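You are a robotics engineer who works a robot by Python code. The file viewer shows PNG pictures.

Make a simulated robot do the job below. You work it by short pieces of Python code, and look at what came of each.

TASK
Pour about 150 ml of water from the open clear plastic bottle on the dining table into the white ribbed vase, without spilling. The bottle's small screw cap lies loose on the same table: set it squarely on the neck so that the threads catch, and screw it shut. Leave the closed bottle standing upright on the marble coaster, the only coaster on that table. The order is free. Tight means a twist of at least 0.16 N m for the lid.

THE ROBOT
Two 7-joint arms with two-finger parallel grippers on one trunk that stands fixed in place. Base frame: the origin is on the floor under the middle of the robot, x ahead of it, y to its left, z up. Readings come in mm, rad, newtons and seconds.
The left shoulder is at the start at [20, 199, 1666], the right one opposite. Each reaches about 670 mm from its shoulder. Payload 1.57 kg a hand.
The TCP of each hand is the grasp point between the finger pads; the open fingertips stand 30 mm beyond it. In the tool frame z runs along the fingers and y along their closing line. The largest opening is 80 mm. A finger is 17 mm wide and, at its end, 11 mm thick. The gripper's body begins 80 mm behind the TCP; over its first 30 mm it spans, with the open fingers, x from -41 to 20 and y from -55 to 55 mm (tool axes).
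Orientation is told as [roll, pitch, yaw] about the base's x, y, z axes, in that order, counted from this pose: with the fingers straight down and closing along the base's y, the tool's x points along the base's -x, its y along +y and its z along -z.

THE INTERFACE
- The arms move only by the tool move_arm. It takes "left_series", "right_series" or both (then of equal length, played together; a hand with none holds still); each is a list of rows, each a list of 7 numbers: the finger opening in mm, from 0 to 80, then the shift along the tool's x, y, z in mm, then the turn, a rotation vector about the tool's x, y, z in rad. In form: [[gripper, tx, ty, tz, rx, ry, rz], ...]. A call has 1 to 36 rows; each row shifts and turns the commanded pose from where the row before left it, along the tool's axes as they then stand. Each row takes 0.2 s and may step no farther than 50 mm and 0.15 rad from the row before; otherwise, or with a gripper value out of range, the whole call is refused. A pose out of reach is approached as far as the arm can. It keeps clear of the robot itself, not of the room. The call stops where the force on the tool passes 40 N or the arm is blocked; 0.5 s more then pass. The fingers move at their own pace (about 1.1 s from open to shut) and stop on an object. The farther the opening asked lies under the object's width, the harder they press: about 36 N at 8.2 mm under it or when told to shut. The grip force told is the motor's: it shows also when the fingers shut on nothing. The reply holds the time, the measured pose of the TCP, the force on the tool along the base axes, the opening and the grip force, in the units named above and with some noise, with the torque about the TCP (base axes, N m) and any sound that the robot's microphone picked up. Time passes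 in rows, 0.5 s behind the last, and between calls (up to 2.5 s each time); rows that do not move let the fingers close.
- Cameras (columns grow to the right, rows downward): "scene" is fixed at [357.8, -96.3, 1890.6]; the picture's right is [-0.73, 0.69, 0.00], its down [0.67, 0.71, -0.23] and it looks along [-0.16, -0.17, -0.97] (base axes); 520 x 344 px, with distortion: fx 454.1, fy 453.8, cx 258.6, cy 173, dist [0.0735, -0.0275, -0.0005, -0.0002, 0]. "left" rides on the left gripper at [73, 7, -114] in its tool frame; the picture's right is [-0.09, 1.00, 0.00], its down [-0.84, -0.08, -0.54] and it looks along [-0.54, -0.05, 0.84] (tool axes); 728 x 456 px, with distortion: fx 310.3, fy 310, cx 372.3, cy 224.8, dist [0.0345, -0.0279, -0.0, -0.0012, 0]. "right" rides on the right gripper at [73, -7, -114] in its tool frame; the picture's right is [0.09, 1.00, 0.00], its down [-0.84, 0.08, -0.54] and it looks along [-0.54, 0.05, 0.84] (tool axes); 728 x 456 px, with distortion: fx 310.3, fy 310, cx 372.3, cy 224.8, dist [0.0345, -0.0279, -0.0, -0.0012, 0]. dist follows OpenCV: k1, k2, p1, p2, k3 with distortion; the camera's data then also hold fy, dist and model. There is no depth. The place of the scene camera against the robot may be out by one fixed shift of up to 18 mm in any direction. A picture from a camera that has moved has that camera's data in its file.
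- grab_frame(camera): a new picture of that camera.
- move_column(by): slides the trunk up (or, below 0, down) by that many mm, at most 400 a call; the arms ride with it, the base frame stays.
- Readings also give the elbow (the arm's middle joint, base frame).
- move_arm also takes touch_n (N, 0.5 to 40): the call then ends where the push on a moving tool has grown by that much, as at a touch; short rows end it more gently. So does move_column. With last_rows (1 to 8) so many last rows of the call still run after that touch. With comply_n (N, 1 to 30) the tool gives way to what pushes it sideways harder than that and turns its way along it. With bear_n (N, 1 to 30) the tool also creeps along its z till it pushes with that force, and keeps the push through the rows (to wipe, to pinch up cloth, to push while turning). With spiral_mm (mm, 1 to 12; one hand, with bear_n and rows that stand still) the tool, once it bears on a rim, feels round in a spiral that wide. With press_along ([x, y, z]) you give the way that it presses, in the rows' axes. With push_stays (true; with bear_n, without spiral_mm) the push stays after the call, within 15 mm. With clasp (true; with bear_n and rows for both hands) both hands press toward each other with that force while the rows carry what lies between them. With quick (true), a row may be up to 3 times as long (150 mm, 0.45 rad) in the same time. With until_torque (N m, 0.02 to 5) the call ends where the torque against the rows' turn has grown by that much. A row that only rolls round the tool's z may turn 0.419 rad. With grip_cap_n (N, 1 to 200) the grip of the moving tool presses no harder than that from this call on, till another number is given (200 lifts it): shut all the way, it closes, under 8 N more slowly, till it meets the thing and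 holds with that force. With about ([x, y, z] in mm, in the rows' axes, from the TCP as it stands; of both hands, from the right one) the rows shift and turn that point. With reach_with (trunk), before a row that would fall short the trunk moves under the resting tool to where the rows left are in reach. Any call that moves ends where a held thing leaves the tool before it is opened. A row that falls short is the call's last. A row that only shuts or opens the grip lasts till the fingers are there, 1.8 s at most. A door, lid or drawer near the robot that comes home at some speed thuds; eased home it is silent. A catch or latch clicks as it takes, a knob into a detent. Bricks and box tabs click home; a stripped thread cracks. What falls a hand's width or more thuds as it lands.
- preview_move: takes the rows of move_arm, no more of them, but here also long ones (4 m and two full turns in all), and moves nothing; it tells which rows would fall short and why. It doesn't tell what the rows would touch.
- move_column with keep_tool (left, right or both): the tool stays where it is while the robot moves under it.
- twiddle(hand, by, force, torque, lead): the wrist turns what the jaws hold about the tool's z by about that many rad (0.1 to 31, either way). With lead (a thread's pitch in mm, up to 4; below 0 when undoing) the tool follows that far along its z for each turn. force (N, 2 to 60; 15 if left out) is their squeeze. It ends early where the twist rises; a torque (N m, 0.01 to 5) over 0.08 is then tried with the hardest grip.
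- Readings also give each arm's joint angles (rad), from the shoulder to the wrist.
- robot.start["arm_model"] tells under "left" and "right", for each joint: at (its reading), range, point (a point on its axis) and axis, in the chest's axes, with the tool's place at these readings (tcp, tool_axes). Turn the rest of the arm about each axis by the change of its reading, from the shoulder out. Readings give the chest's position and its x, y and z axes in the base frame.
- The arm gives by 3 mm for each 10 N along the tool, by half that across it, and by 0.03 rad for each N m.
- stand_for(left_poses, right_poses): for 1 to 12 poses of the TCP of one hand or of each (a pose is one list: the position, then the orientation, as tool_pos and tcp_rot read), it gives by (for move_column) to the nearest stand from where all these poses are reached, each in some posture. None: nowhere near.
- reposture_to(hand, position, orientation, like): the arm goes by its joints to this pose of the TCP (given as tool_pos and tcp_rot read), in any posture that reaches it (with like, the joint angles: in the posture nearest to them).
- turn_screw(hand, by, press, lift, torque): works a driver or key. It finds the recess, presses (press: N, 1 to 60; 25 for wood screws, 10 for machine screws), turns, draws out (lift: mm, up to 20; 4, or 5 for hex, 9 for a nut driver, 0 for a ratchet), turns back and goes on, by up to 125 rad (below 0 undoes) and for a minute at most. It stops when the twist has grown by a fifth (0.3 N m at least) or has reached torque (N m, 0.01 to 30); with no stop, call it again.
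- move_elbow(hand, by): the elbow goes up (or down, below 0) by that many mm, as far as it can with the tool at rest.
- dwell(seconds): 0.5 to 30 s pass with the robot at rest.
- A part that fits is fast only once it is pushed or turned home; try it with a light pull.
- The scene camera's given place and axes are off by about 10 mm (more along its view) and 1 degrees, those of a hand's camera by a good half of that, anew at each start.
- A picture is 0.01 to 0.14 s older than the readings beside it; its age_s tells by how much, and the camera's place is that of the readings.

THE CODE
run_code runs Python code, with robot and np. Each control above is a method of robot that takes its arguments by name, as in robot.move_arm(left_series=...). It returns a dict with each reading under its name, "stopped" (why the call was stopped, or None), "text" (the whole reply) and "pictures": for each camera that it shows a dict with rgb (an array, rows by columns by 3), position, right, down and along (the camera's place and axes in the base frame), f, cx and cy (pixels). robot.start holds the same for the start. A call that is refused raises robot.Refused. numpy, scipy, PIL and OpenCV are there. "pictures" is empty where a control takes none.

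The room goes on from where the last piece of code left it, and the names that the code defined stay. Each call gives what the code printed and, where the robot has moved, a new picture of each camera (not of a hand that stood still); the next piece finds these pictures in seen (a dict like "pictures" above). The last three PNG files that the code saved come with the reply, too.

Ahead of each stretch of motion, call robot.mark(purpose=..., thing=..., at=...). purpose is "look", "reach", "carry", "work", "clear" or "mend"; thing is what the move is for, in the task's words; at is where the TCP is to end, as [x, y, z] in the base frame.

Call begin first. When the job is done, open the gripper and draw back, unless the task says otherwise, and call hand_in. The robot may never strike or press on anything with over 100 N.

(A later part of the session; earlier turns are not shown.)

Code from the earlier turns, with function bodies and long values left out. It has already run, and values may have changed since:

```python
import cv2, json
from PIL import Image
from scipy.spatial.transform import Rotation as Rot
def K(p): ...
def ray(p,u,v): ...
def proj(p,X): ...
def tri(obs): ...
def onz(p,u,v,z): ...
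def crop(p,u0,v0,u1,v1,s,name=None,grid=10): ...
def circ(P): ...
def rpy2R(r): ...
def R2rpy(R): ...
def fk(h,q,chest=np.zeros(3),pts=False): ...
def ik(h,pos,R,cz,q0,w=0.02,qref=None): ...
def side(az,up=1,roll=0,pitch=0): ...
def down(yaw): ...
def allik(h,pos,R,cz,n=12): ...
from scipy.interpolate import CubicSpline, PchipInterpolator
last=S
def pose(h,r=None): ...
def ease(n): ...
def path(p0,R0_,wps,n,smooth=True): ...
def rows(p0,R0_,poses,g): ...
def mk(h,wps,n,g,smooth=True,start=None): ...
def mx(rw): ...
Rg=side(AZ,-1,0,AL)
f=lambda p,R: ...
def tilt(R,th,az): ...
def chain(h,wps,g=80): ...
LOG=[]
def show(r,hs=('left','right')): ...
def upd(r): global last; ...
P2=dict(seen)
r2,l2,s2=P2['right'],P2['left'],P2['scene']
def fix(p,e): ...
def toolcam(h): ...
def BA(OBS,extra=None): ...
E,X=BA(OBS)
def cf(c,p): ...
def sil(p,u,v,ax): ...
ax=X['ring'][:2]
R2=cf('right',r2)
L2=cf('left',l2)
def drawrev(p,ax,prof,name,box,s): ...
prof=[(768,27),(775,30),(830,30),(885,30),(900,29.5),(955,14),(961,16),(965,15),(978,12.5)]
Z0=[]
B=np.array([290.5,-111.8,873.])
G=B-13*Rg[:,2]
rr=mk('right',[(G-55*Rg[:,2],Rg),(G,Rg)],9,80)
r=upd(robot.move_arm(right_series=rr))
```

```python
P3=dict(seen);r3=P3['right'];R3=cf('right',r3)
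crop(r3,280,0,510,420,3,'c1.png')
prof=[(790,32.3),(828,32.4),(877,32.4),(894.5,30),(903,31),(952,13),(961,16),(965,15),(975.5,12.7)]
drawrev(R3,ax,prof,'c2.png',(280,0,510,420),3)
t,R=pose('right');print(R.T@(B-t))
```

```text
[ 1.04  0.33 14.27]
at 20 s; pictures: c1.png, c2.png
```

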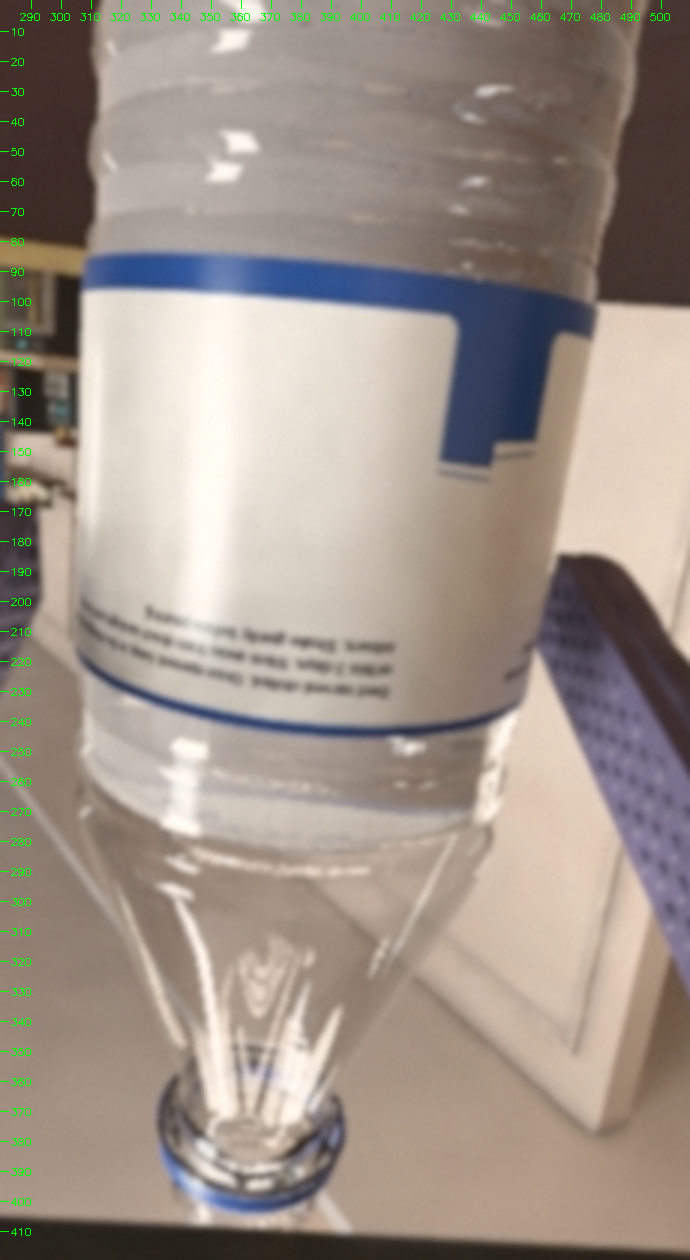

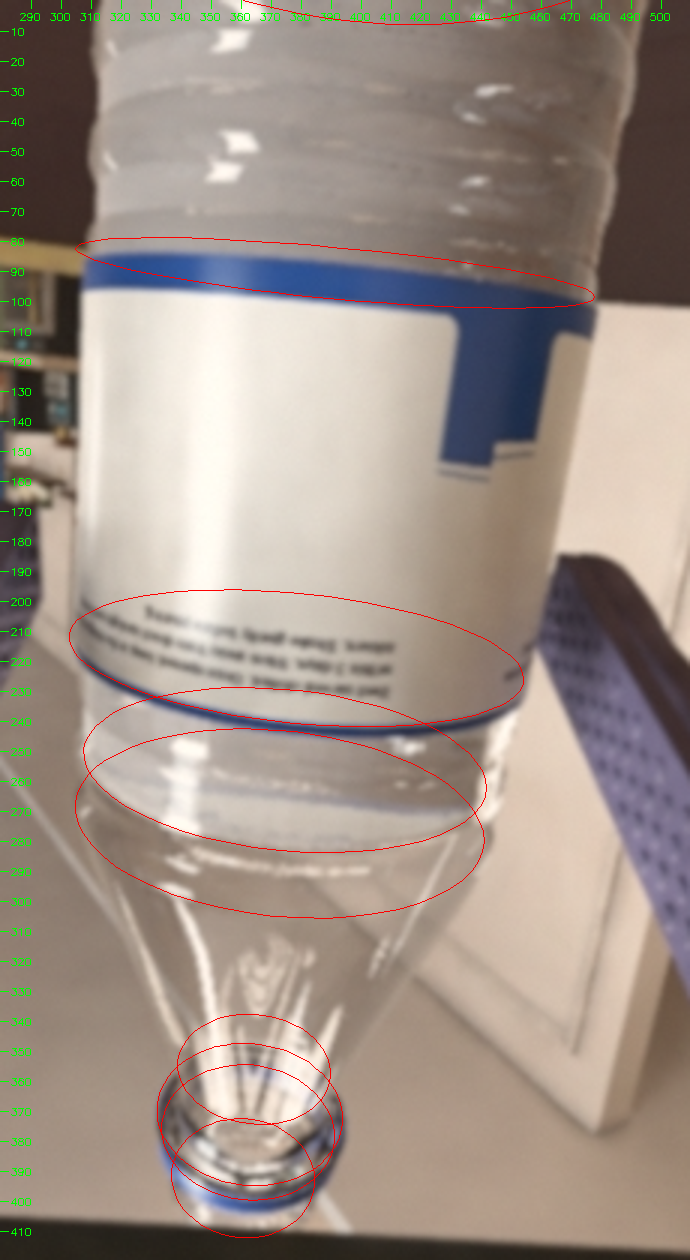

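```python
r=upd(robot.move_arm(right_series=[[0,0,0,0,0,0,0]],grip_cap_n=22));print(r['text'])
# volume model
ZT=766.
def inner(z): return np.interp(z,[ZT+1.5,ZT+10,898,905,952,975.5],[25,30.6,30.8,29,11.5,10.8])
g=np.arange(-32,32.1,0.5);zz=np.arange(ZT+2,975.5,0.5)
YY,ZZ=np.meshgrid(g,zz);Wd=2*np.sqrt(np.maximum(inner(ZZ)**2-YY**2,0))*0.25/1000
def cap_at(th,head=0):
    t=np.radians(th);h=(ZZ-975.5)*np.cos(t)-(YY-10.8)*np.sin(t)
    return Wd[h<head].sum()
V0=Wd[ZZ<894.5].sum();print('V0',V0,'full',Wd.sum())
for th in range(55,100,3): print(th,round(cap_at(th)),round(cap_at(th,2)))
```

```text
t: 21.0
left_tool_pos: [247.0, 45.2, 998.6]
left_tcp_rot: [0.0, -0.001, 0.001]
left_wrist_force: [0.7, 0.6, -0.2]
left_mean force: [0.21, -0.15, 0.04]
left_wrist_torque: [0.01, 0.01, -0.02]
left_width: 79.9
left_grip_force: 0.1
left_joint angles: [0.96, 0.386, -1.436, 1.974, 1.009, -1.684, 1.518]
left_elbow: [211.1, 264.8, 1200.6]
right_tool_pos: [277.8, -118.1, 877.2]
right_tcp_rot: [-0.001, -1.309, 0.517]
right_wrist_force: [-0.4, 0.2, 0.3]
right_mean force: [-0.26, 0.2, -0.07]
right_wrist_torque: [-0.03, -0.02, 0.0]
right_width: 63.5
right_grip_force: 21.1
right_joint angles: [-0.12, 0.555, -0.96, 1.236, 0.81, 0.63, -0.337]
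right_elbow: [9.9, -308.1, 1114.5]
right joints allow a turn about the tool's z of: [3.491, -3.665]
trunk travel left (down, up): [-701.0, 539.0]
chest position: [0.3, -0.6, 1327.5]
chest axes: [[1.0, 0.0, 0.0], [0.0, 1.0, 0.0], [0.0, 0.0, 1.0]]
V0 370.3753456549048 full 474.62016184683887
55 468 470
58 467 469
61 464 467
64 459 463
67 450 456
70 438 446
73 421 431
76 395 408
79 354 372
82 297 317
85 232 253
88 167 187
91 105 124
94 52 67
97 18 27
at 21 s; pictures: scene, right
```

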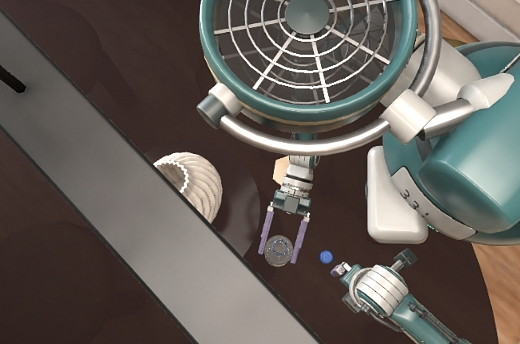

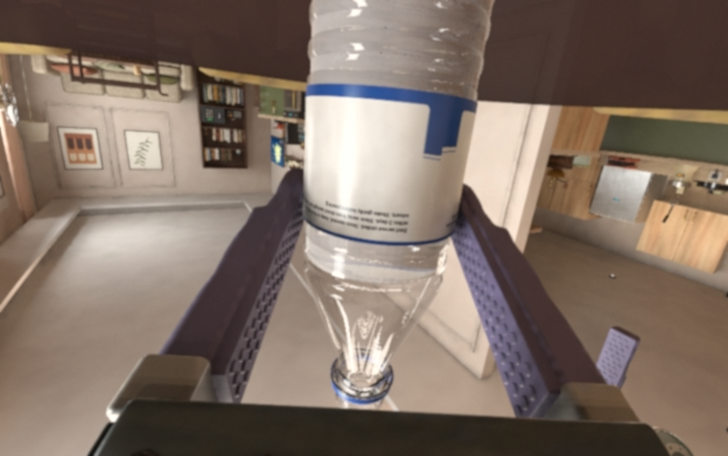

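```python
tG,RG=pose('right');P4=dict(seen)
BM=np.array([290.3,-111.4,975.5])   # mouth centre when grasped
a_=np.array([np.cos(np.radians(30)),np.sin(np.radians(30)),0]);dirp=np.array([a_[1],-a_[0],0])
lip0=BM+12*dirp
VC=np.array([359.,-354.3,1046.])
def Rt(th): return Rot.from_rotvec(np.radians(th)*a_).as_matrix()
def bpose(lip,th): return lip+Rt(th)@(tG-lip0),Rt(th)@RG
def outer(z): return np.interp(z,[ZT,ZT+8,898,905,952,958,959,965,966,975.5],[28,32.4,32.4,31,13.5,13.5,16.3,15.5,13.3,13.3])
zs=np.arange(ZT,976,2.);ts=np.linspace(0,2*np.pi,36)
BP=np.array([[BM[0]+outer(z)*np.cos(t),BM[1]+outer(z)*np.sin(t),z] for z in zs for t in ts]);BPt=(BP-tG)@RG
HP=np.array([[x,y,z] for z in range(-80,31,10) for x in (-9,9) for y in (-50,50)]+[[x,y,z] for z in range(-210,-79,15) for x in (-45,0,45) for y in (-58,0,58)]+[[100,y,z] for y in (-30,20) for z in (-140,-100)])
vz=np.arange(780,1047,1.);vr=np.interp(vz,[780,830,885,915,938,973,1000,1020,1035,1046],[85,93,91,87,82,71,58,46,40,39.5])
def clear(p,R,pts):
    W=pts@R.T+p;rr_=np.linalg.norm(W[:,:2]-VC[:2],axis=1)
    d=np.sqrt((np.maximum(rr_[:,None]-vr[None,::2],0))**2+(W[:,2][:,None]-vz[None,::2])**2);return d.min()
for th in (50,55,62,70,75,80,86,90):
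    print(th,[round(clear(*bpose(VC-10*dirp+[0,0,h],th),BPt)) for h in (15,20,25,30,35,40,50)],round(clear(*bpose(VC-10*dirp+[0,0,25],th),HP)))
```

```text
50 [0, 0, 0, 0, 0, 1, 6] 0
55 [0, 0, 0, 0, 2, 5, 11] 1
62 [0, 0, 2, 5, 8, 11, 18] 11
70 [0, 3, 7, 11, 14, 18, 26] 24
75 [2, 6, 10, 14, 18, 22, 30] 32
80 [5, 9, 13, 18, 22, 26, 35] 39
86 [8, 13, 17, 22, 26, 31, 40] 46
90 [11, 15, 20, 25, 29, 34, 43] 49
at 21 s; pictures: none, as the robot has not moved
```

```python
def lippath(keys,n,sm=True):
    Ls=np.array([k[0] for k in keys],float);Th=np.array([k[1] for k in keys],float)
    d=[max(np.linalg.norm(bpose(Ls[i+1],Th[i+1])[0]-bpose(Ls[i],Th[i])[0]),4*abs(Th[i+1]-Th[i])) for i in range(len(keys)-1)]
    s=np.r_[0,np.cumsum(d)]/sum(d);s[-1]=1;t=np.clip(ease(n) if sm else np.arange(1,n+1)/n,0,1)
    return [bpose(l,th) for l,th in zip(PchipInterpolator(s,Ls)(t),PchipInterpolator(s,Th)(t))]
keys=[(lip0,0),(lip0+[0,0,45],0),(VC-150*dirp+[-5,0,45],18),(VC-65*dirp+[0,0,55],41),(VC-10*dirp+[0,0,40],62)]
ps=lippath(keys,26)
print([round(clear(p,R,BPt)) for p,R in ps]);print([round(clear(p,R,HP)) for p,R in ps]);print([round((BPt@R.T+p)[:,2].min()-ZT) for p,R in ps])
print(np.array([p for p,R in ps])[::3])
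rr=rows(tG,RG,ps,0);print(mx(rr));pv=robot.preview_move(right_series=rr)['text'];print(pv)
q=np.array(last['right_joint angles'])
for p,R in ps[::3]+ps[-1:]:
    q,e,_=ik('right',p,R,1327.5,q);print(q)
```

```text
[127, 127, 127, 127, 127, 127, 124, 120, 114, 108, 102, 96, 91, 83, 74, 65, 57, 49, 41, 34, 28, 23, 19, 15, 13, 11]
[103, 103, 103, 104, 105, 106, 106, 104, 99, 92, 85, 79, 74, 66, 58, 50, 43, 38, 34, 30, 27, 24, 22, 20, 19, 18]
[5, 12, 21, 31, 41, 52, 63, 74, 86, 97, 108, 117, 124, 131, 140, 149, 158, 167, 175, 182, 189, 194, 199, 203, 206, 207]
[[ 277.8  -118.1   881.98]
 [ 277.8  -118.1   907.98]
 [ 275.1  -123.76  940.39]
 [ 258.86 -159.59  977.54]
 [ 245.11 -199.53 1004.02]
 [ 264.12 -227.01 1023.62]
 [ 281.39 -247.8  1039.76]
 [ 290.1  -262.56 1047.49]
 [ 294.7  -271.09 1050.44]]
(np.float64(20.1), np.float64(0.08))
every row is in reach
[-0.15  0.57 -0.94  1.29  0.82  0.61 -0.37]
[-0.23  0.62 -0.84  1.49  0.89  0.5  -0.48]
[-0.35  0.69 -0.72  1.7   0.97  0.4  -0.56]
[-0.47  0.94 -0.67  1.9   1.06  0.45 -0.41]
[-0.52  1.22 -0.7   1.96  1.04  0.63 -0.05]
[-0.43  1.36 -0.73  1.9   0.94  0.7   0.42]
[-0.33  1.41 -0.76  1.82  0.81  0.77  0.86]
[-0.26  1.42 -0.78  1.73  0.71  0.84  1.17]
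[-0.22  1.4  -0.8   1.66  0.65  0.89  1.35]
[-0.21  1.4  -0.8   1.65  0.64  0.9   1.38]
at 21 s; pictures: scene
```

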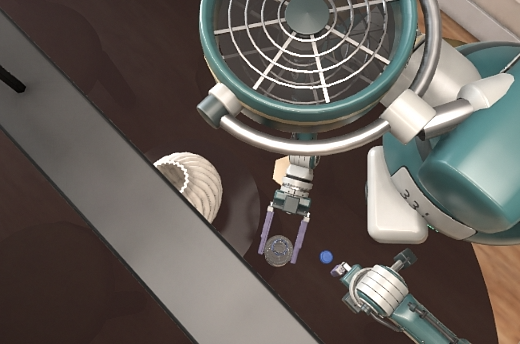

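```python
pE,RE=bpose(VC-10*dirp+[0,0,40],62)
ps=path(tG,RG,[(tG+[0,0,45],RG),([280,-185,1005],Rt(20)@RG),([288,-243,1045],Rt(44)@RG),(pE,RE)],24)
c1=[round(clear(p,R,BPt)) for p,R in ps];c2=[round(clear(p,R,HP)) for p,R in ps];print(c1,c2)
rr=rows(tG,RG,ps,0);pv=robot.preview_move(right_series=rr)['text'];print(mx(rr),pv)
def est():
    t,R=pose('right');Q=R@RG.T;lip=t+Q@(lip0-tG);axb=Q[:,2]
    return lip,np.degrees(np.arccos(axb[2]))
def weigh(s=6):
    r=upd(robot.dwell(seconds=s));return r['right_mean force']
if min(c1)>=10 and min(c2)>=12 and 'every row' in pv:
    robot.mark(purpose='carry',thing='clear plastic bottle, to the white ribbed vase',at=[float(x) for x in pE])
    r=upd(robot.move_arm(right_series=rr));print(r['text'])
    Wa=weigh(8);print(Wa,est(),est()[0]-VC)
```

```text
[127, 127, 127, 127, 128, 127, 122, 112, 101, 92, 84, 78, 71, 65, 58, 49, 41, 34, 28, 23, 19, 16, 13, 11] [103, 103, 104, 104, 106, 105, 101, 91, 81, 72, 65, 59, 54, 48, 43, 38, 34, 30, 27, 24, 22, 20, 19, 18]
(np.float64(22.3), np.float64(0.071)) every row is in reach
t: 23.5
left_tool_pos: [247.2, 44.7, 998.7]
left_tcp_rot: [0.0, -0.001, 0.001]
left_wrist_force: [0.0, 0.5, 0.2]
left_wrist_torque: [-0.01, -0.04, -0.04]
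left_width: 79.9
left_grip_force: 0.0
left_joint angles: [0.962, 0.386, -1.435, 1.977, 1.011, -1.686, 1.518]
left_elbow: [211.1, 264.8, 1200.6]
right_tool_pos: [282.2, -161.6, 983.9]
right_tcp_rot: [0.739, -1.217, -0.19]
right_wrist_force: [-1.3, 0.1, 0.5]
right_wrist_torque: [0.03, -0.02, 0.03]
right_width: 35.5
right_grip_force: 0.0
right_joint angles: [-0.339, 0.99, -0.728, 1.888, 1.105, 0.417, -0.286]
right_elbow: [-8.5, -387.1, 1184.3]
right joints allow a turn about the tool's z of: [3.316, -4.712]
trunk travel left (down, up): [-702.0, 538.0]
chest position: [0.5, -0.1, 1327.9]
chest axes: [[1.0, 0.0, 0.0001], [0.0, 1.0, -0.0005], [-0.0001, 0.0005, 1.0]]
stopped in row 11 (right hand): the held thing left the tool; the commanded pose is now the measured one
[0.07, -0.05, 0.02] (array([ 310.1 , -183.65, 1078.3 ]), np.float64(13.43643810873239)) [-48.9  170.65  32.3 ]
at 32 s; pictures: scene, right
```

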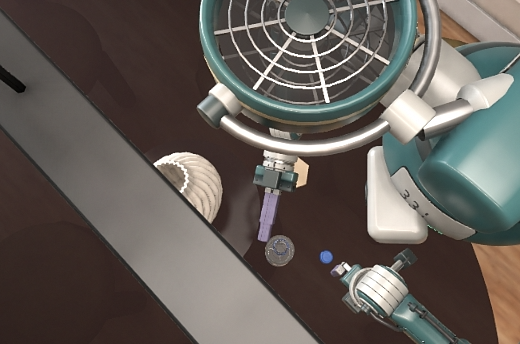

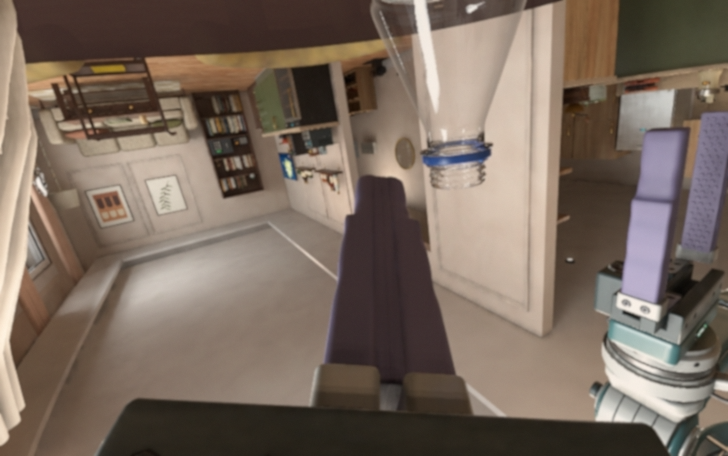

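```python
P5=dict(seen);r5=P5['right'];l5=robot.grab_frame(camera='left')['pictures']['left'];s5=P5['scene']
print(l5['position'],l2['position'])
Image.fromarray(np.hstack([crop(l2,80,100,300,320,4),crop(l5,80,100,300,320,4)])).save('c1.png')
Image.fromarray(np.hstack([crop(P2['scene'],230,200,340,300,7),crop(s5,230,200,340,300,7)])).save('c2.png')
drawrev(cf('right',r5),ax,prof,'c3.png',(360,0,540,210),5)
for x in LOG[-3:]: print(x['text'][-300:]);print('--')
```

```text
[ 173.8   52.6 1113.6] [ 173.8   52.6 1113.8]
gles: [-0.12, 0.555, -0.96, 1.236, 0.81, 0.63, -0.337]
right_elbow: [9.9, -308.1, 1114.5]
right joints allow a turn about the tool's z of: [3.491, -3.665]
trunk travel left (down, up): [-701.0, 539.0]
chest position: [0.3, -0.6, 1327.5]
chest axes: [[1.0, 0.0, 0.0], [0.0, 1.0, 0.0], [0.0, 0.0, 1.0]]
--
ut the tool's z of: [3.316, -4.712]
trunk travel left (down, up): [-702.0, 538.0]
chest position: [0.5, -0.1, 1327.9]
chest axes: [[1.0, 0.0, 0.0001], [0.0, 1.0, -0.0005], [-0.0001, 0.0005, 1.0]]
stopped in row 11 (right hand): the held thing left the tool; the commanded pose is now the measured one
--
0, 0.01]
right_width: 0.0
right_grip_force: 1.6
right_joint angles: [-0.339, 0.99, -0.728, 1.888, 1.103, 0.417, -0.286]
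right_elbow: [-8.5, -387.1, 1184.3]
trunk travel left (down, up): [-702.0, 538.0]
chest position: [0.4, 0.2, 1327.9]
chest axes: [[1.0, 0.0, 0.0], [0.0, 1.0, 0.0], [0.0, 0.0, 1.0]]
--
at 32 s; pictures: c1.png, c2.png, c3.png
```

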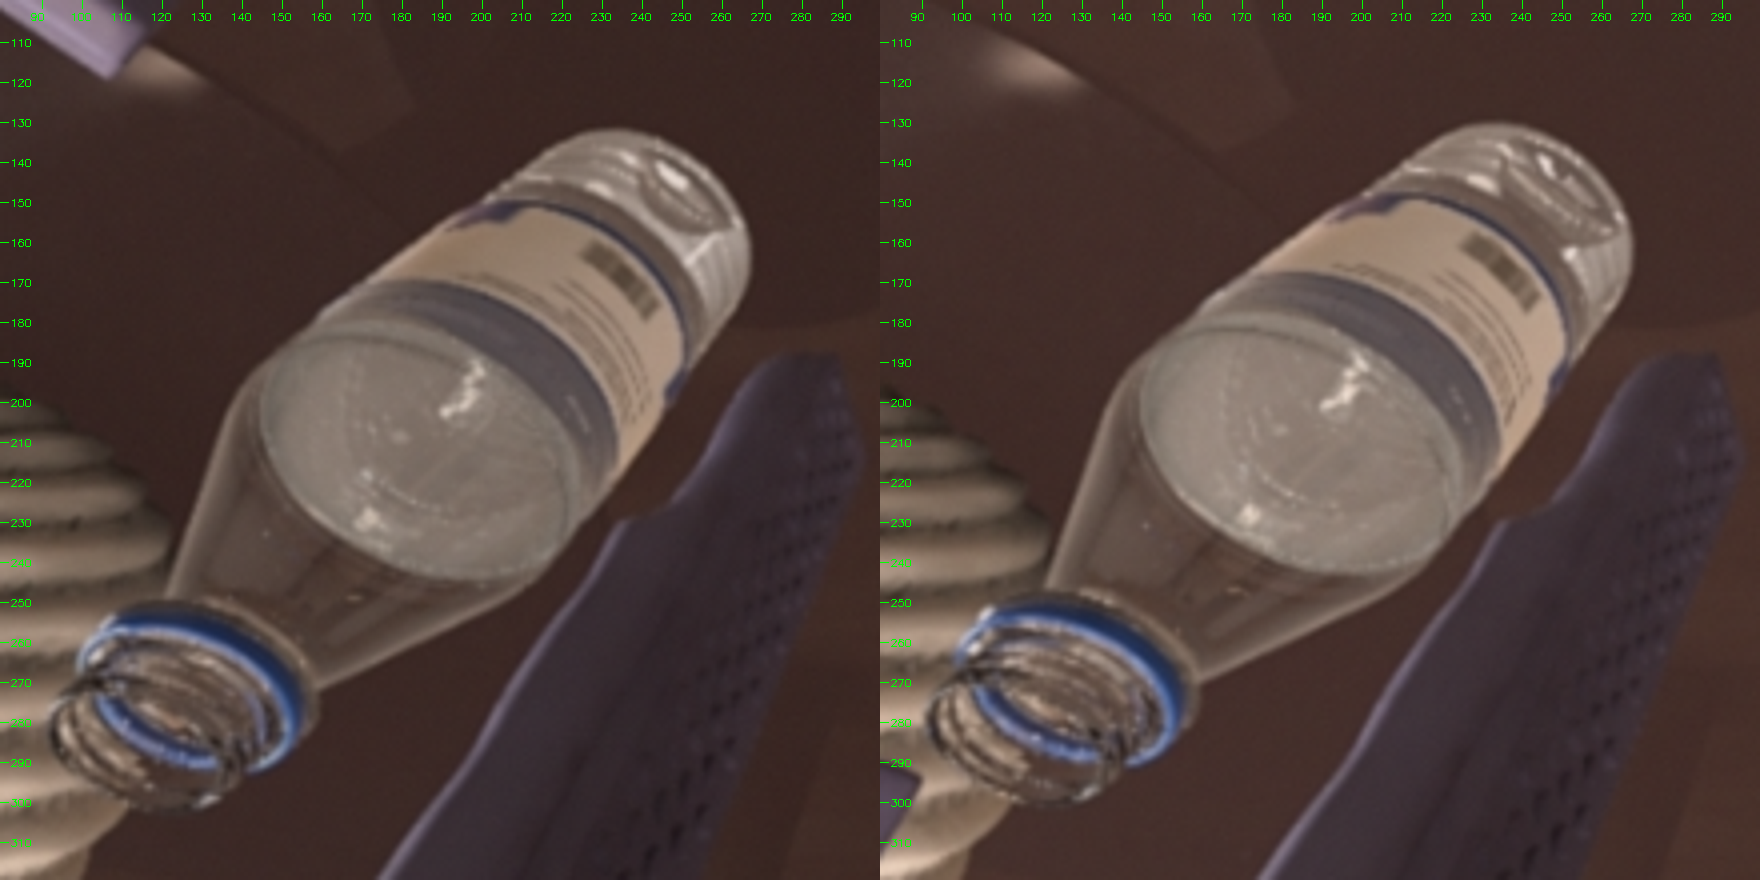

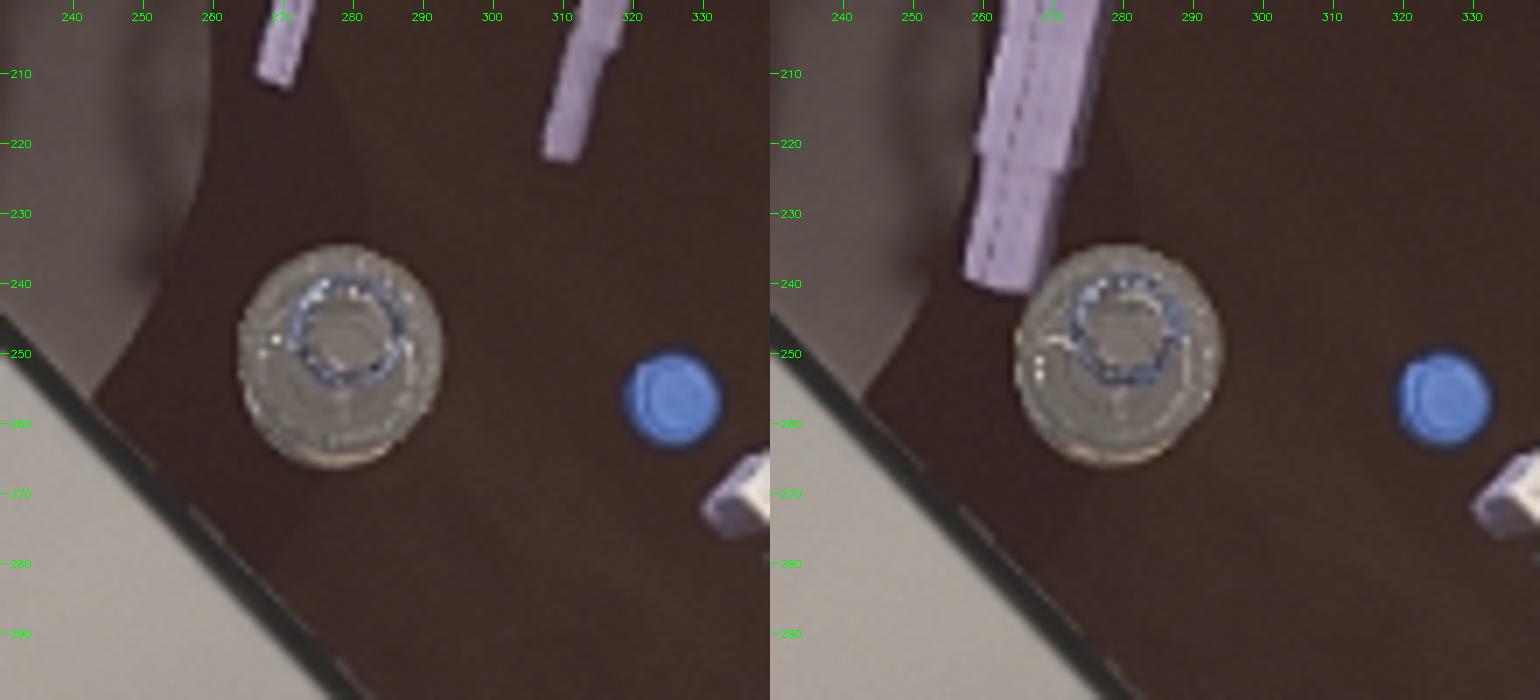

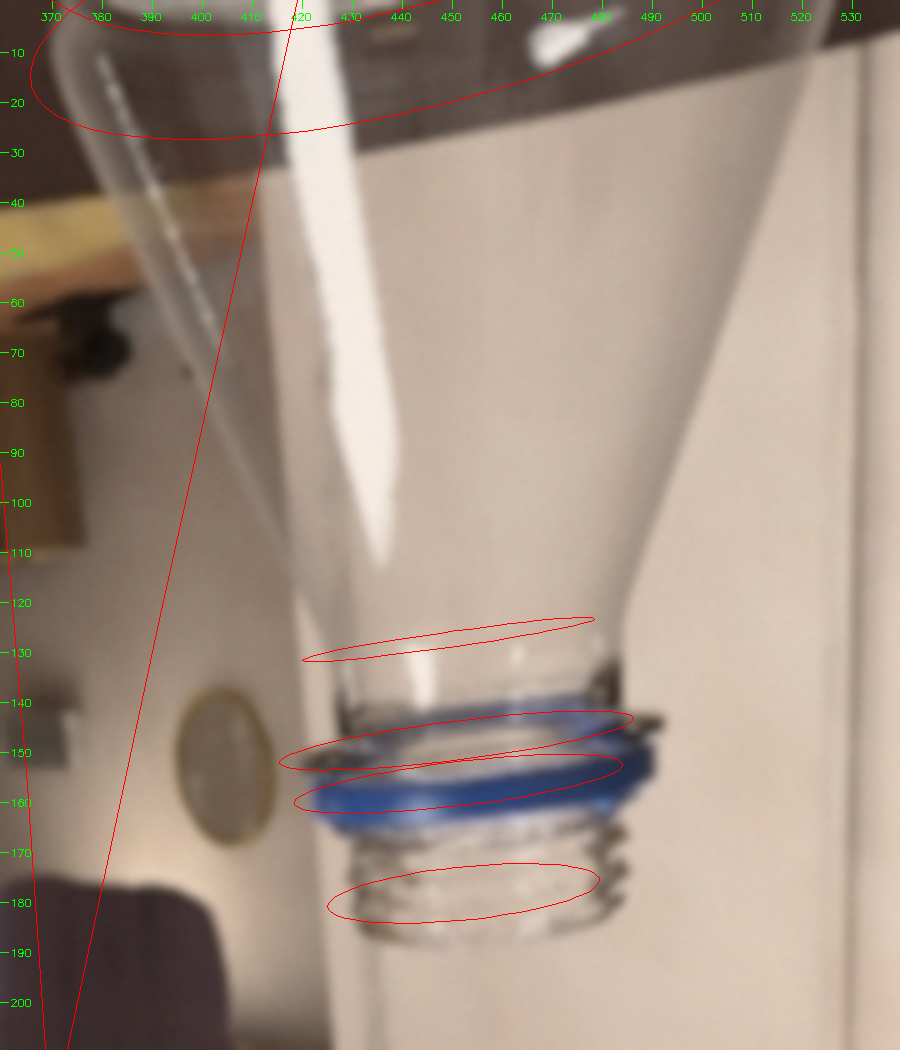

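```python
Xr,e_=tri([(cf('right',r5),456.6,156.6),(cf('left',l5),126.2,273.2)]);print(Xr,e_)
B=np.array([Xr[0],Xr[1],858.]);G=B-3*Rg[:,2]
t,R=pose('right');print('neck in tool',R.T@(Xr-t))
ps=path(t,R,[(t-45*R[:,2]+[0,0,-3],R),(G-85*Rg[:,2]+[0,0,22],Rg),(G-55*Rg[:,2],Rg),(G,Rg)],20)
gs=[0,0,0,0]+[80]*16
def fclear(p,R,w):
    pts=np.array([[x,s*(w/2+y),z] for z in range(-60,31,5) for x in (-8.5,8.5) for y in (0,12) for s in (-1,1)])@R.T+p
    rr_=np.linalg.norm(pts[:,:2]-B[:2],axis=1)
    return np.min(np.hypot(np.maximum(rr_-outer(np.minimum(pts[:,2],975)),0),np.maximum(pts[:,2]-977,0)))
for i,(p,R_) in enumerate(ps): print(i,p,[round(fclear(p,R_,w)) for w in (0,20,40,60,80)])
```

```text
[ 288.43 -109.65  965.53] [0.1, 0.1]
neck in tool [19.37 34.45 38.79]
0 [ 275.92 -164.07  987.68] [15, 6, 2, 2, 4]
1 [ 269.28 -169.35  990.21] [20, 13, 9, 10, 9]
2 [ 260.9  -175.67  992.39] [28, 22, 19, 19, 19]
3 [ 251.93 -181.52  993.69] [37, 32, 30, 29, 29]
4 [ 244.21 -184.45  994.06] [43, 39, 37, 37, 37]
5 [ 238.02 -183.49  991.06] [46, 42, 41, 41, 41]
6 [ 231.75 -180.29  981.37] [44, 42, 41, 41, 42]
7 [ 225.84 -175.15  966.02] [44, 43, 43, 43, 44]
8 [ 220.78 -168.66  947.07] [41, 41, 41, 43, 46]
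9 [ 217.05 -161.62  927.25] [33, 33, 34, 37, 41]
10 [ 215.06 -154.94  909.59] [26, 26, 29, 33, 38]
11 [ 216.57 -149.34  895.88] [19, 19, 22, 26, 31]
12 [ 226.38 -144.06  883.18] [7, 8, 12, 17, 23]
13 [ 238.23 -138.59  874.  ] [0, 0, 1, 8, 16]
14 [ 248.29 -132.82  868.6 ] [0, 0, 0, 1, 10]
15 [ 258.17 -127.12  864.27] [0, 0, 0, 0, 8]
16 [ 267.39 -121.8   861.28] [0, 0, 0, 0, 8]
17 [ 275.42 -117.16  859.59] [0, 0, 0, 0, 8]
18 [ 281.76 -113.5   858.91] [0, 0, 0, 0, 8]
19 [ 285.92 -111.1   858.78] [0, 0, 0, 0, 8]
at 32 s; pictures: none, as the robot has not moved
```

```python
rr=rows(t,R,ps,[0,0]+[80]*18);print(mx(rr))
robot.mark(purpose='mend',thing='clear plastic bottle',at=[float(x) for x in G])
r=upd(robot.move_arm(right_series=rr,grip_cap_n=200));print(r['text'])
```

```text
(np.float64(21.4), np.float64(0.038))
t: 36.2
left_tool_pos: [247.0, 45.2, 998.6]
left_tcp_rot: [0.0, -0.001, 0.001]
left_wrist_force: [0.2, 0.1, 0.1]
left_wrist_torque: [0.04, -0.01, -0.04]
left_width: 79.9
left_grip_force: 0.1
left_joint angles: [0.962, 0.386, -1.435, 1.976, 1.011, -1.686, 1.518]
left_elbow: [213.0, 263.8, 1197.8]
right_tool_pos: [286.5, -110.7, 857.1]
right_tcp_rot: [0.008, -1.305, 0.522]
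right_wrist_force: [-0.6, -0.3, 0.8]
right_wrist_torque: [0.01, -0.03, -0.03]
right_width: 80.1
right_grip_force: 0.1
right_joint angles: [-0.054, 0.461, -0.979, 1.044, 0.702, 0.679, -0.222]
right_elbow: [21.4, -284.8, 1102.3]
right joints allow a turn about the tool's z of: [3.316, -3.491]
trunk travel left (down, up): [-702.0, 538.0]
chest position: [0.4, 0.2, 1327.9]
chest axes: [[1.0, 0.0, 0.0], [0.0, 1.0, 0.0], [0.0, 0.0, 1.0]]
at 36 s; pictures: scene, right
```

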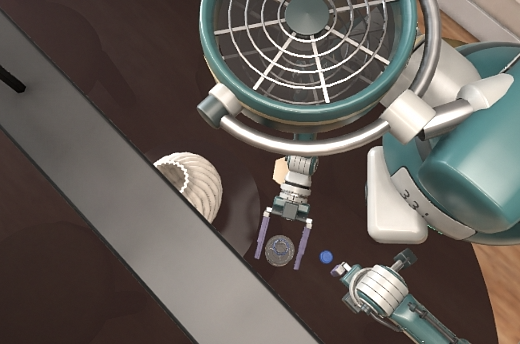

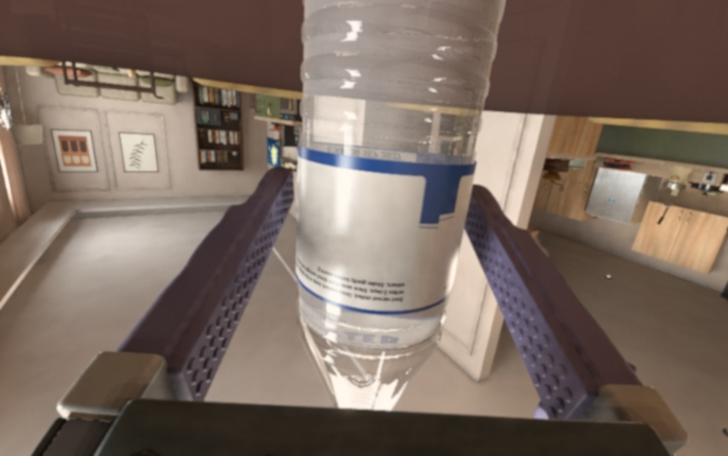

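```python
P6=dict(seen)
GW=54.
r=upd(robot.move_arm(right_series=[[GW,0,0,0,0,0,0]]*3));show(r,['right']);print(r.get('right_mean force'))
tG,RG=pose('right');r6=robot.grab_frame(camera='right')['pictures']['right']
if r['right_grip_force']>25 and r['right_width']>58:
    robot.mark(purpose='carry',thing='clear plastic bottle, to the white ribbed vase',at=[float(x) for x in tG+[0,0,12]])
    r=upd(robot.move_arm(right_series=mk('right',[(tG+[0,0,12],RG)],3,GW)));show(r,['right'])
    print(weigh(5));show(last,['right'])
r7=robot.grab_frame(camera='right')['pictures']['right']
Image.fromarray(np.hstack([crop(p,270,0,520,420,2) for p in (P6['right'],r6,r7)])).save('c1.png')
```

```text
t 37.5 stopped None
right [286.4, -110.8, 856.8] [0.01, -1.305, 0.52] F [0.2, -0.4, 0.5] T [-0.01, 0.03, -0.01] w 63.2 g 33.7 q [-0.054, 0.459, -0.979, 1.04, 0.702, 0.679, -0.22]
[0.23, -0.32, -0.04]
t 38.6 stopped None
right [287.3, -110.5, 869.7] [0.005, -1.303, 0.524] F [-0.8, -0.3, -2.9] T [0.0, 0.01, 0.02] w 63.2 g 33.9 q [-0.098, 0.503, -0.934, 1.169, 0.726, 0.614, -0.276]
[0.03, 0.09, -3.74]
t 43.6 stopped None
right [287.6, -110.3, 869.8] [0.006, -1.306, 0.522] F [0.0, -0.4, -3.8] T [-0.04, 0.02, 0.02] w 63.2 g 33.9 q [-0.098, 0.503, -0.934, 1.169, 0.728, 0.614, -0.276]
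at 44 s; pictures: scene, right, c1.png
```

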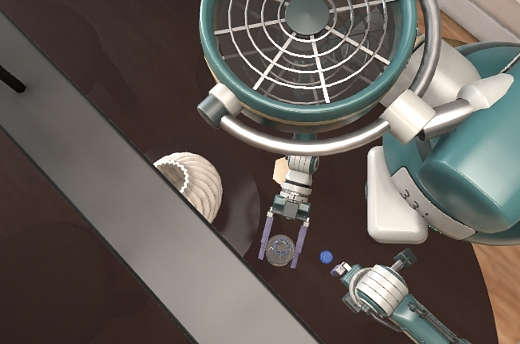

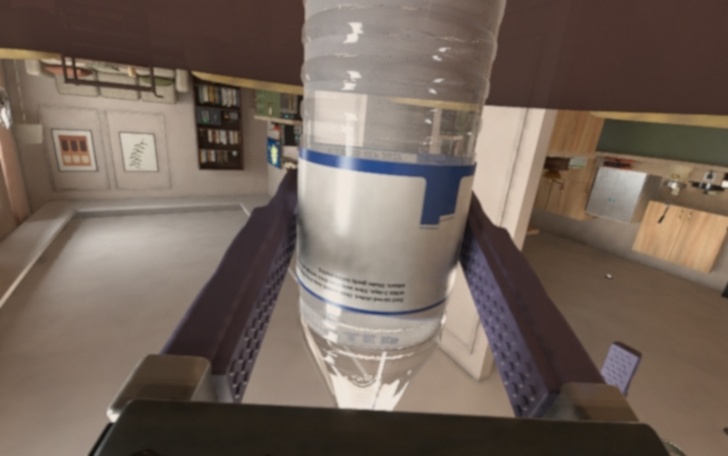

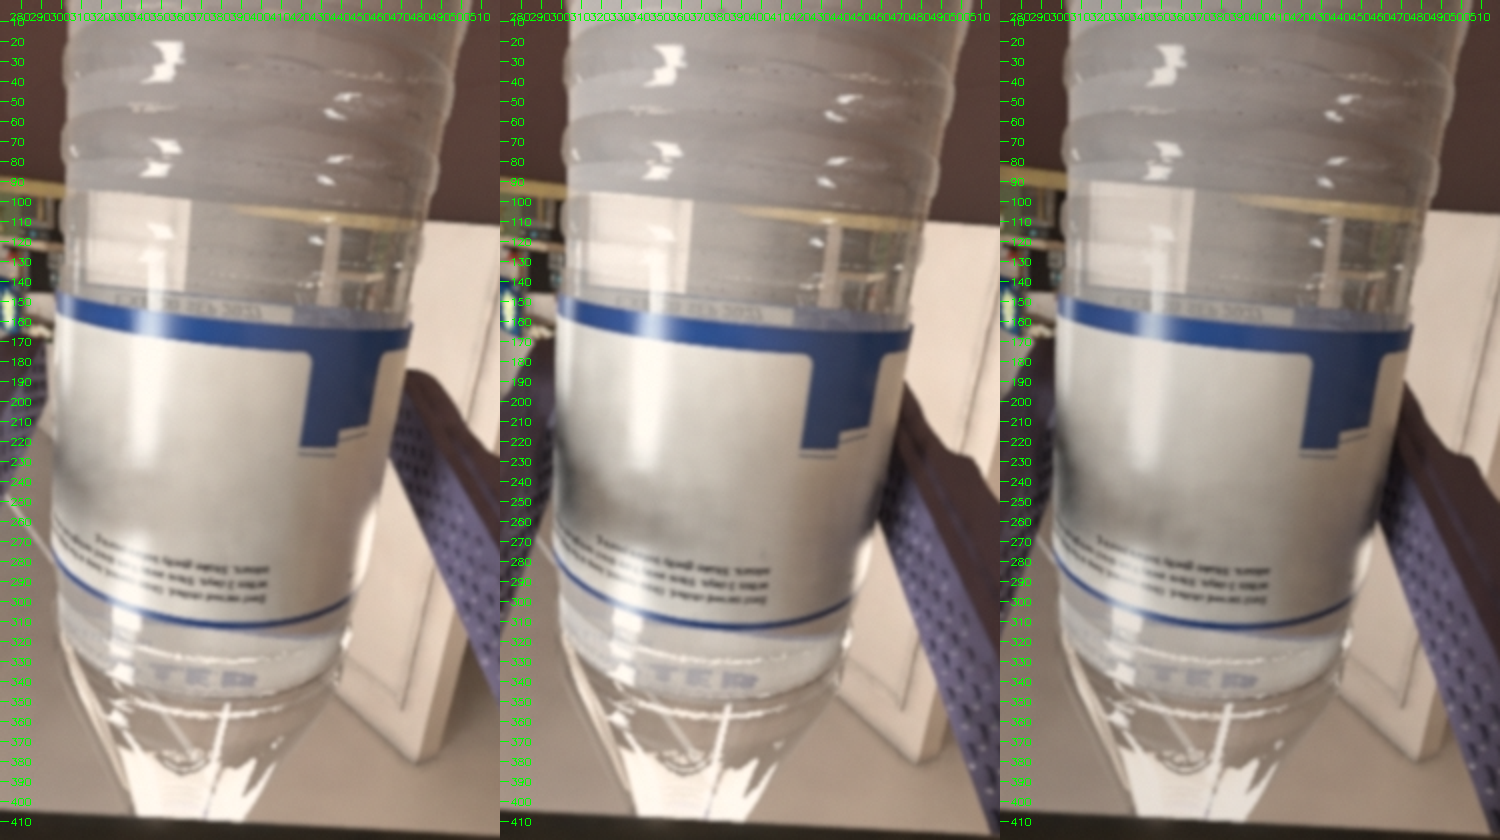

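```python
W0=-3.74
BM=np.array([288.4,-109.65,977.3]);lip0=BM+12*dirp
BP=np.array([[BM[0]+outer(z)*np.cos(t),BM[1]+outer(z)*np.sin(t),z] for z in np.arange(ZT,978,2.) for t in ts]);BPt=(BP-tG)@RG
t,R=pose('right')
pE,RE=bpose(VC-10*dirp+[0,0,40],62);print(pE)
ps=path(t,R,[(t+[0,0,25],RG),([281,-170,985],Rt(20)@RG),([285,-228,1030],Rt(44)@RG),(pE,RE)],26)
c1=[round(clear(p,R_,BPt)) for p,R_ in ps];c2=[round(clear(p,R_,HP)) for p,R_ in ps];print(c1,c2)
rr=rows(t,R,ps,GW);pv=robot.preview_move(right_series=rr)['text'];print(mx(rr),pv)
if min(c1)>=10 and min(c2)>=12 and 'every row' in pv:
    robot.mark(purpose='carry',thing='clear plastic bottle, to the white ribbed vase',at=[float(x) for x in pE])
    r=upd(robot.move_arm(right_series=rr));print(r['text'])
    Wa=weigh(6);print(Wa,est(),est()[0]-VC)
```

```text
[ 295.99 -249.77 1040.03]
[129, 129, 129, 130, 130, 126, 121, 114, 106, 99, 91, 85, 78, 71, 64, 57, 50, 43, 37, 31, 27, 22, 19, 16, 13, 12] [100, 100, 101, 101, 101, 99, 95, 90, 85, 79, 73, 67, 61, 56, 51, 47, 44, 41, 38, 36, 34, 32, 31, 30, 29, 28]
(np.float64(18.4), np.float64(0.062)) every row is in reach
t: 49.0
left_tool_pos: [246.8, 45.3, 998.5]
left_tcp_rot: [0.0, -0.001, 0.001]
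left_wrist_force: [-0.3, 0.6, -0.2]
left_wrist_torque: [0.01, 0.0, 0.04]
left_width: 79.9
left_grip_force: 0.1
left_joint angles: [0.96, 0.386, -1.436, 1.976, 1.009, -1.686, 1.518]
left_elbow: [212.5, 265.1, 1198.9]
right_tool_pos: [294.7, -250.9, 1038.4]
right_tcp_rot: [1.438, -0.469, -0.749]
right_wrist_force: [-0.1, -0.2, -3.4]
right_wrist_torque: [-0.04, -0.01, 0.0]
right_width: 63.2
right_grip_force: 33.8
right_joint angles: [-0.056, 1.349, -0.981, 1.653, 0.67, 0.874, 1.309]
right_elbow: [31.8, -427.6, 1254.6]
right joints allow a turn about the tool's z of: [1.745, -5.585]
trunk travel left (down, up): [-702.0, 538.0]
chest position: [0.3, 0.3, 1328.4]
chest axes: [[1.0, 0.0, -0.0002], [0.0, 1.0, 0.0002], [0.0002, -0.0002, 1.0]]
[0.02, 0.08, -3.75] (array([ 352.64, -346.71, 1084.37]), np.float64(62.000252965744124)) [-6.36  7.59 38.37]
at 55 s; pictures: scene, right
```

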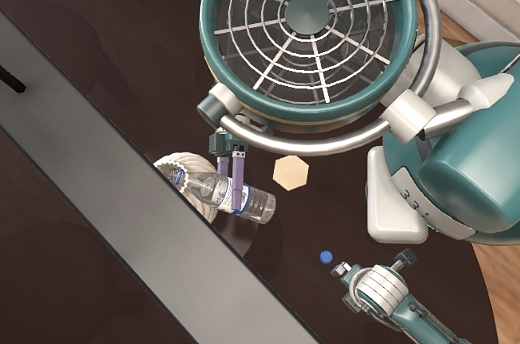

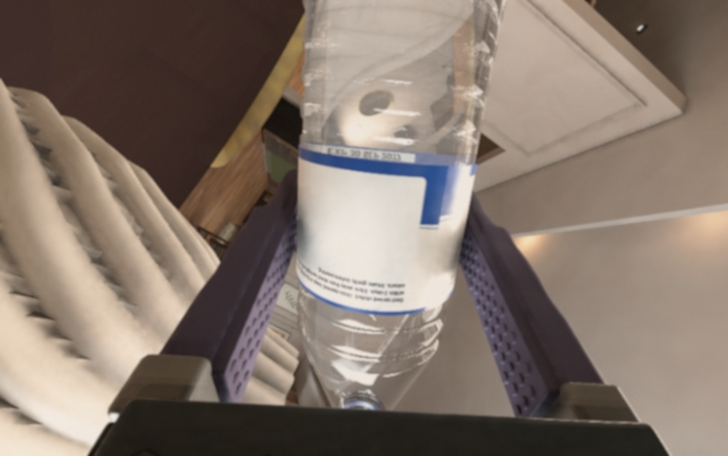

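```python
def mouthring():
    t,R=pose('right');Q=R@RG.T;tt=np.linspace(0,2*np.pi,40)
    f_=lambda z,r_:t+(np.c_[BM[0]+r_*np.cos(tt),BM[1]+r_*np.sin(tt),z+0*tt]-tG)@Q.T
    return f_(977.3,12.5),f_(963.5,15.5)
def scenecheck(p,name):
    box=(140,140,290,240);s=8;a=crop(p,*box,s);Sx=cf('scene',p);tt=np.linspace(0,2*np.pi,40)
    m,rg=mouthring();lip=est()[0]
    b=a.copy()
    for P_,c in ((m,(255,0,0)),(rg,(255,0,0)),(VC+np.c_[37*np.cos(tt),37*np.sin(tt),0*tt],(0,255,0)),(np.array([lip,[lip[0],lip[1],VC[2]]]),(255,255,0))):
        cv2.polylines(b,[((proj(Sx,P_)-box[:2]+0.5)*s).astype(np.int32)],True,c,1)
    Image.fromarray(np.vstack([a[:560],b[:560]])).save(name)
scenecheck(seen['scene'],'c1.png')
```

```text
at 55 s; pictures: c1.png
```

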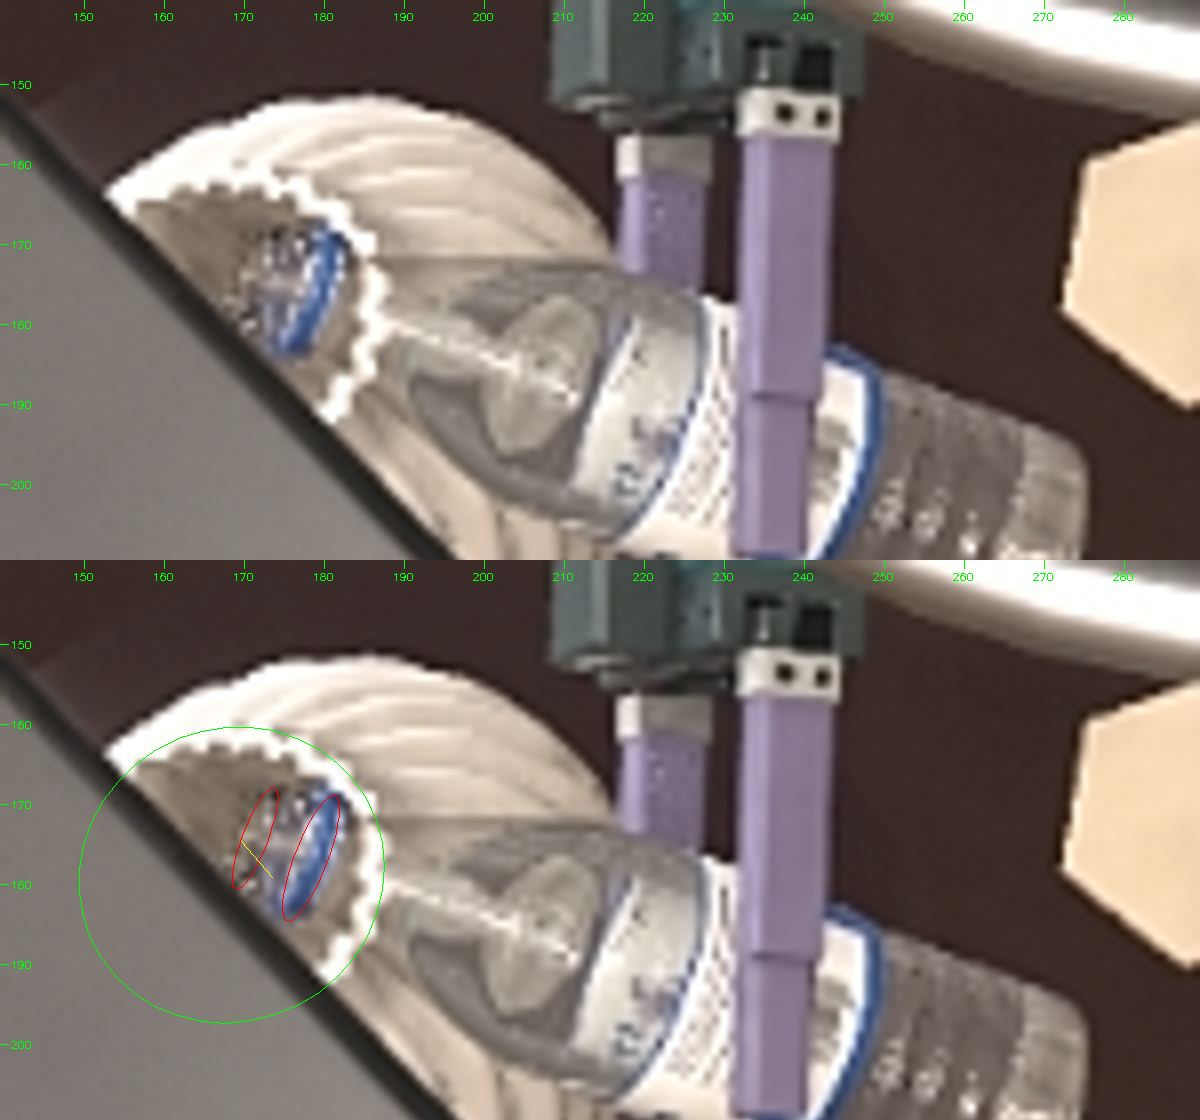

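```python
def pp(th): return bpose(VC+np.interp(th,[62,76],[-10,-6])*dirp+[0,0,np.interp(th,[62,70,76,80,86,92],[40,32,27,23.5,20.5,19])],th)
print([round(clear(*pp(th),BPt)) for th in (62,66,70,76,80,83,86,90)])
def tiltto(ths):
    t,R=pose('right');return upd(robot.move_arm(right_series=rows(t,R,[pp(x) for x in ths],GW)))
robot.mark(purpose='work',thing='pour water from the bottle into the white ribbed vase',at=[float(x) for x in pp(85)[0]])
r=tiltto([63.5,65.7,68,70.2,72.2,74,75.5,76.7,77.7,78.5,79.1,79.6,80]);show(r,['right'])
sA=robot.grab_frame(camera='scene')['pictures']['scene']
for s_ in (2,4):
    w=weigh(s_);print(w,'poured',round((w[2]+3.745)/9.81*1000),est()[1].round(2),est()[0]-VC)
scenecheck(sA,'c1.png')
```

```text
[12, 12, 11, 11, 11, 12, 12, 14]
t 58.0 stopped None
right [293.3, -246.4, 1061.6] [1.53, -0.167, -0.78] F [0.2, 0.4, -3.2] T [-0.08, 0.01, -0.03] w 63.2 g 33.4 q [-0.035, 1.375, -1.005, 1.681, 0.688, 0.951, 1.607]
[-0.02, -0.08, -3.57] poured 18 79.98 [-3.47  4.33 24.74]
[-0.04, 0.04, -3.75] poured -1 79.98 [-3.47  4.33 24.74]
at 65 s; pictures: scene, right, c1.png
```

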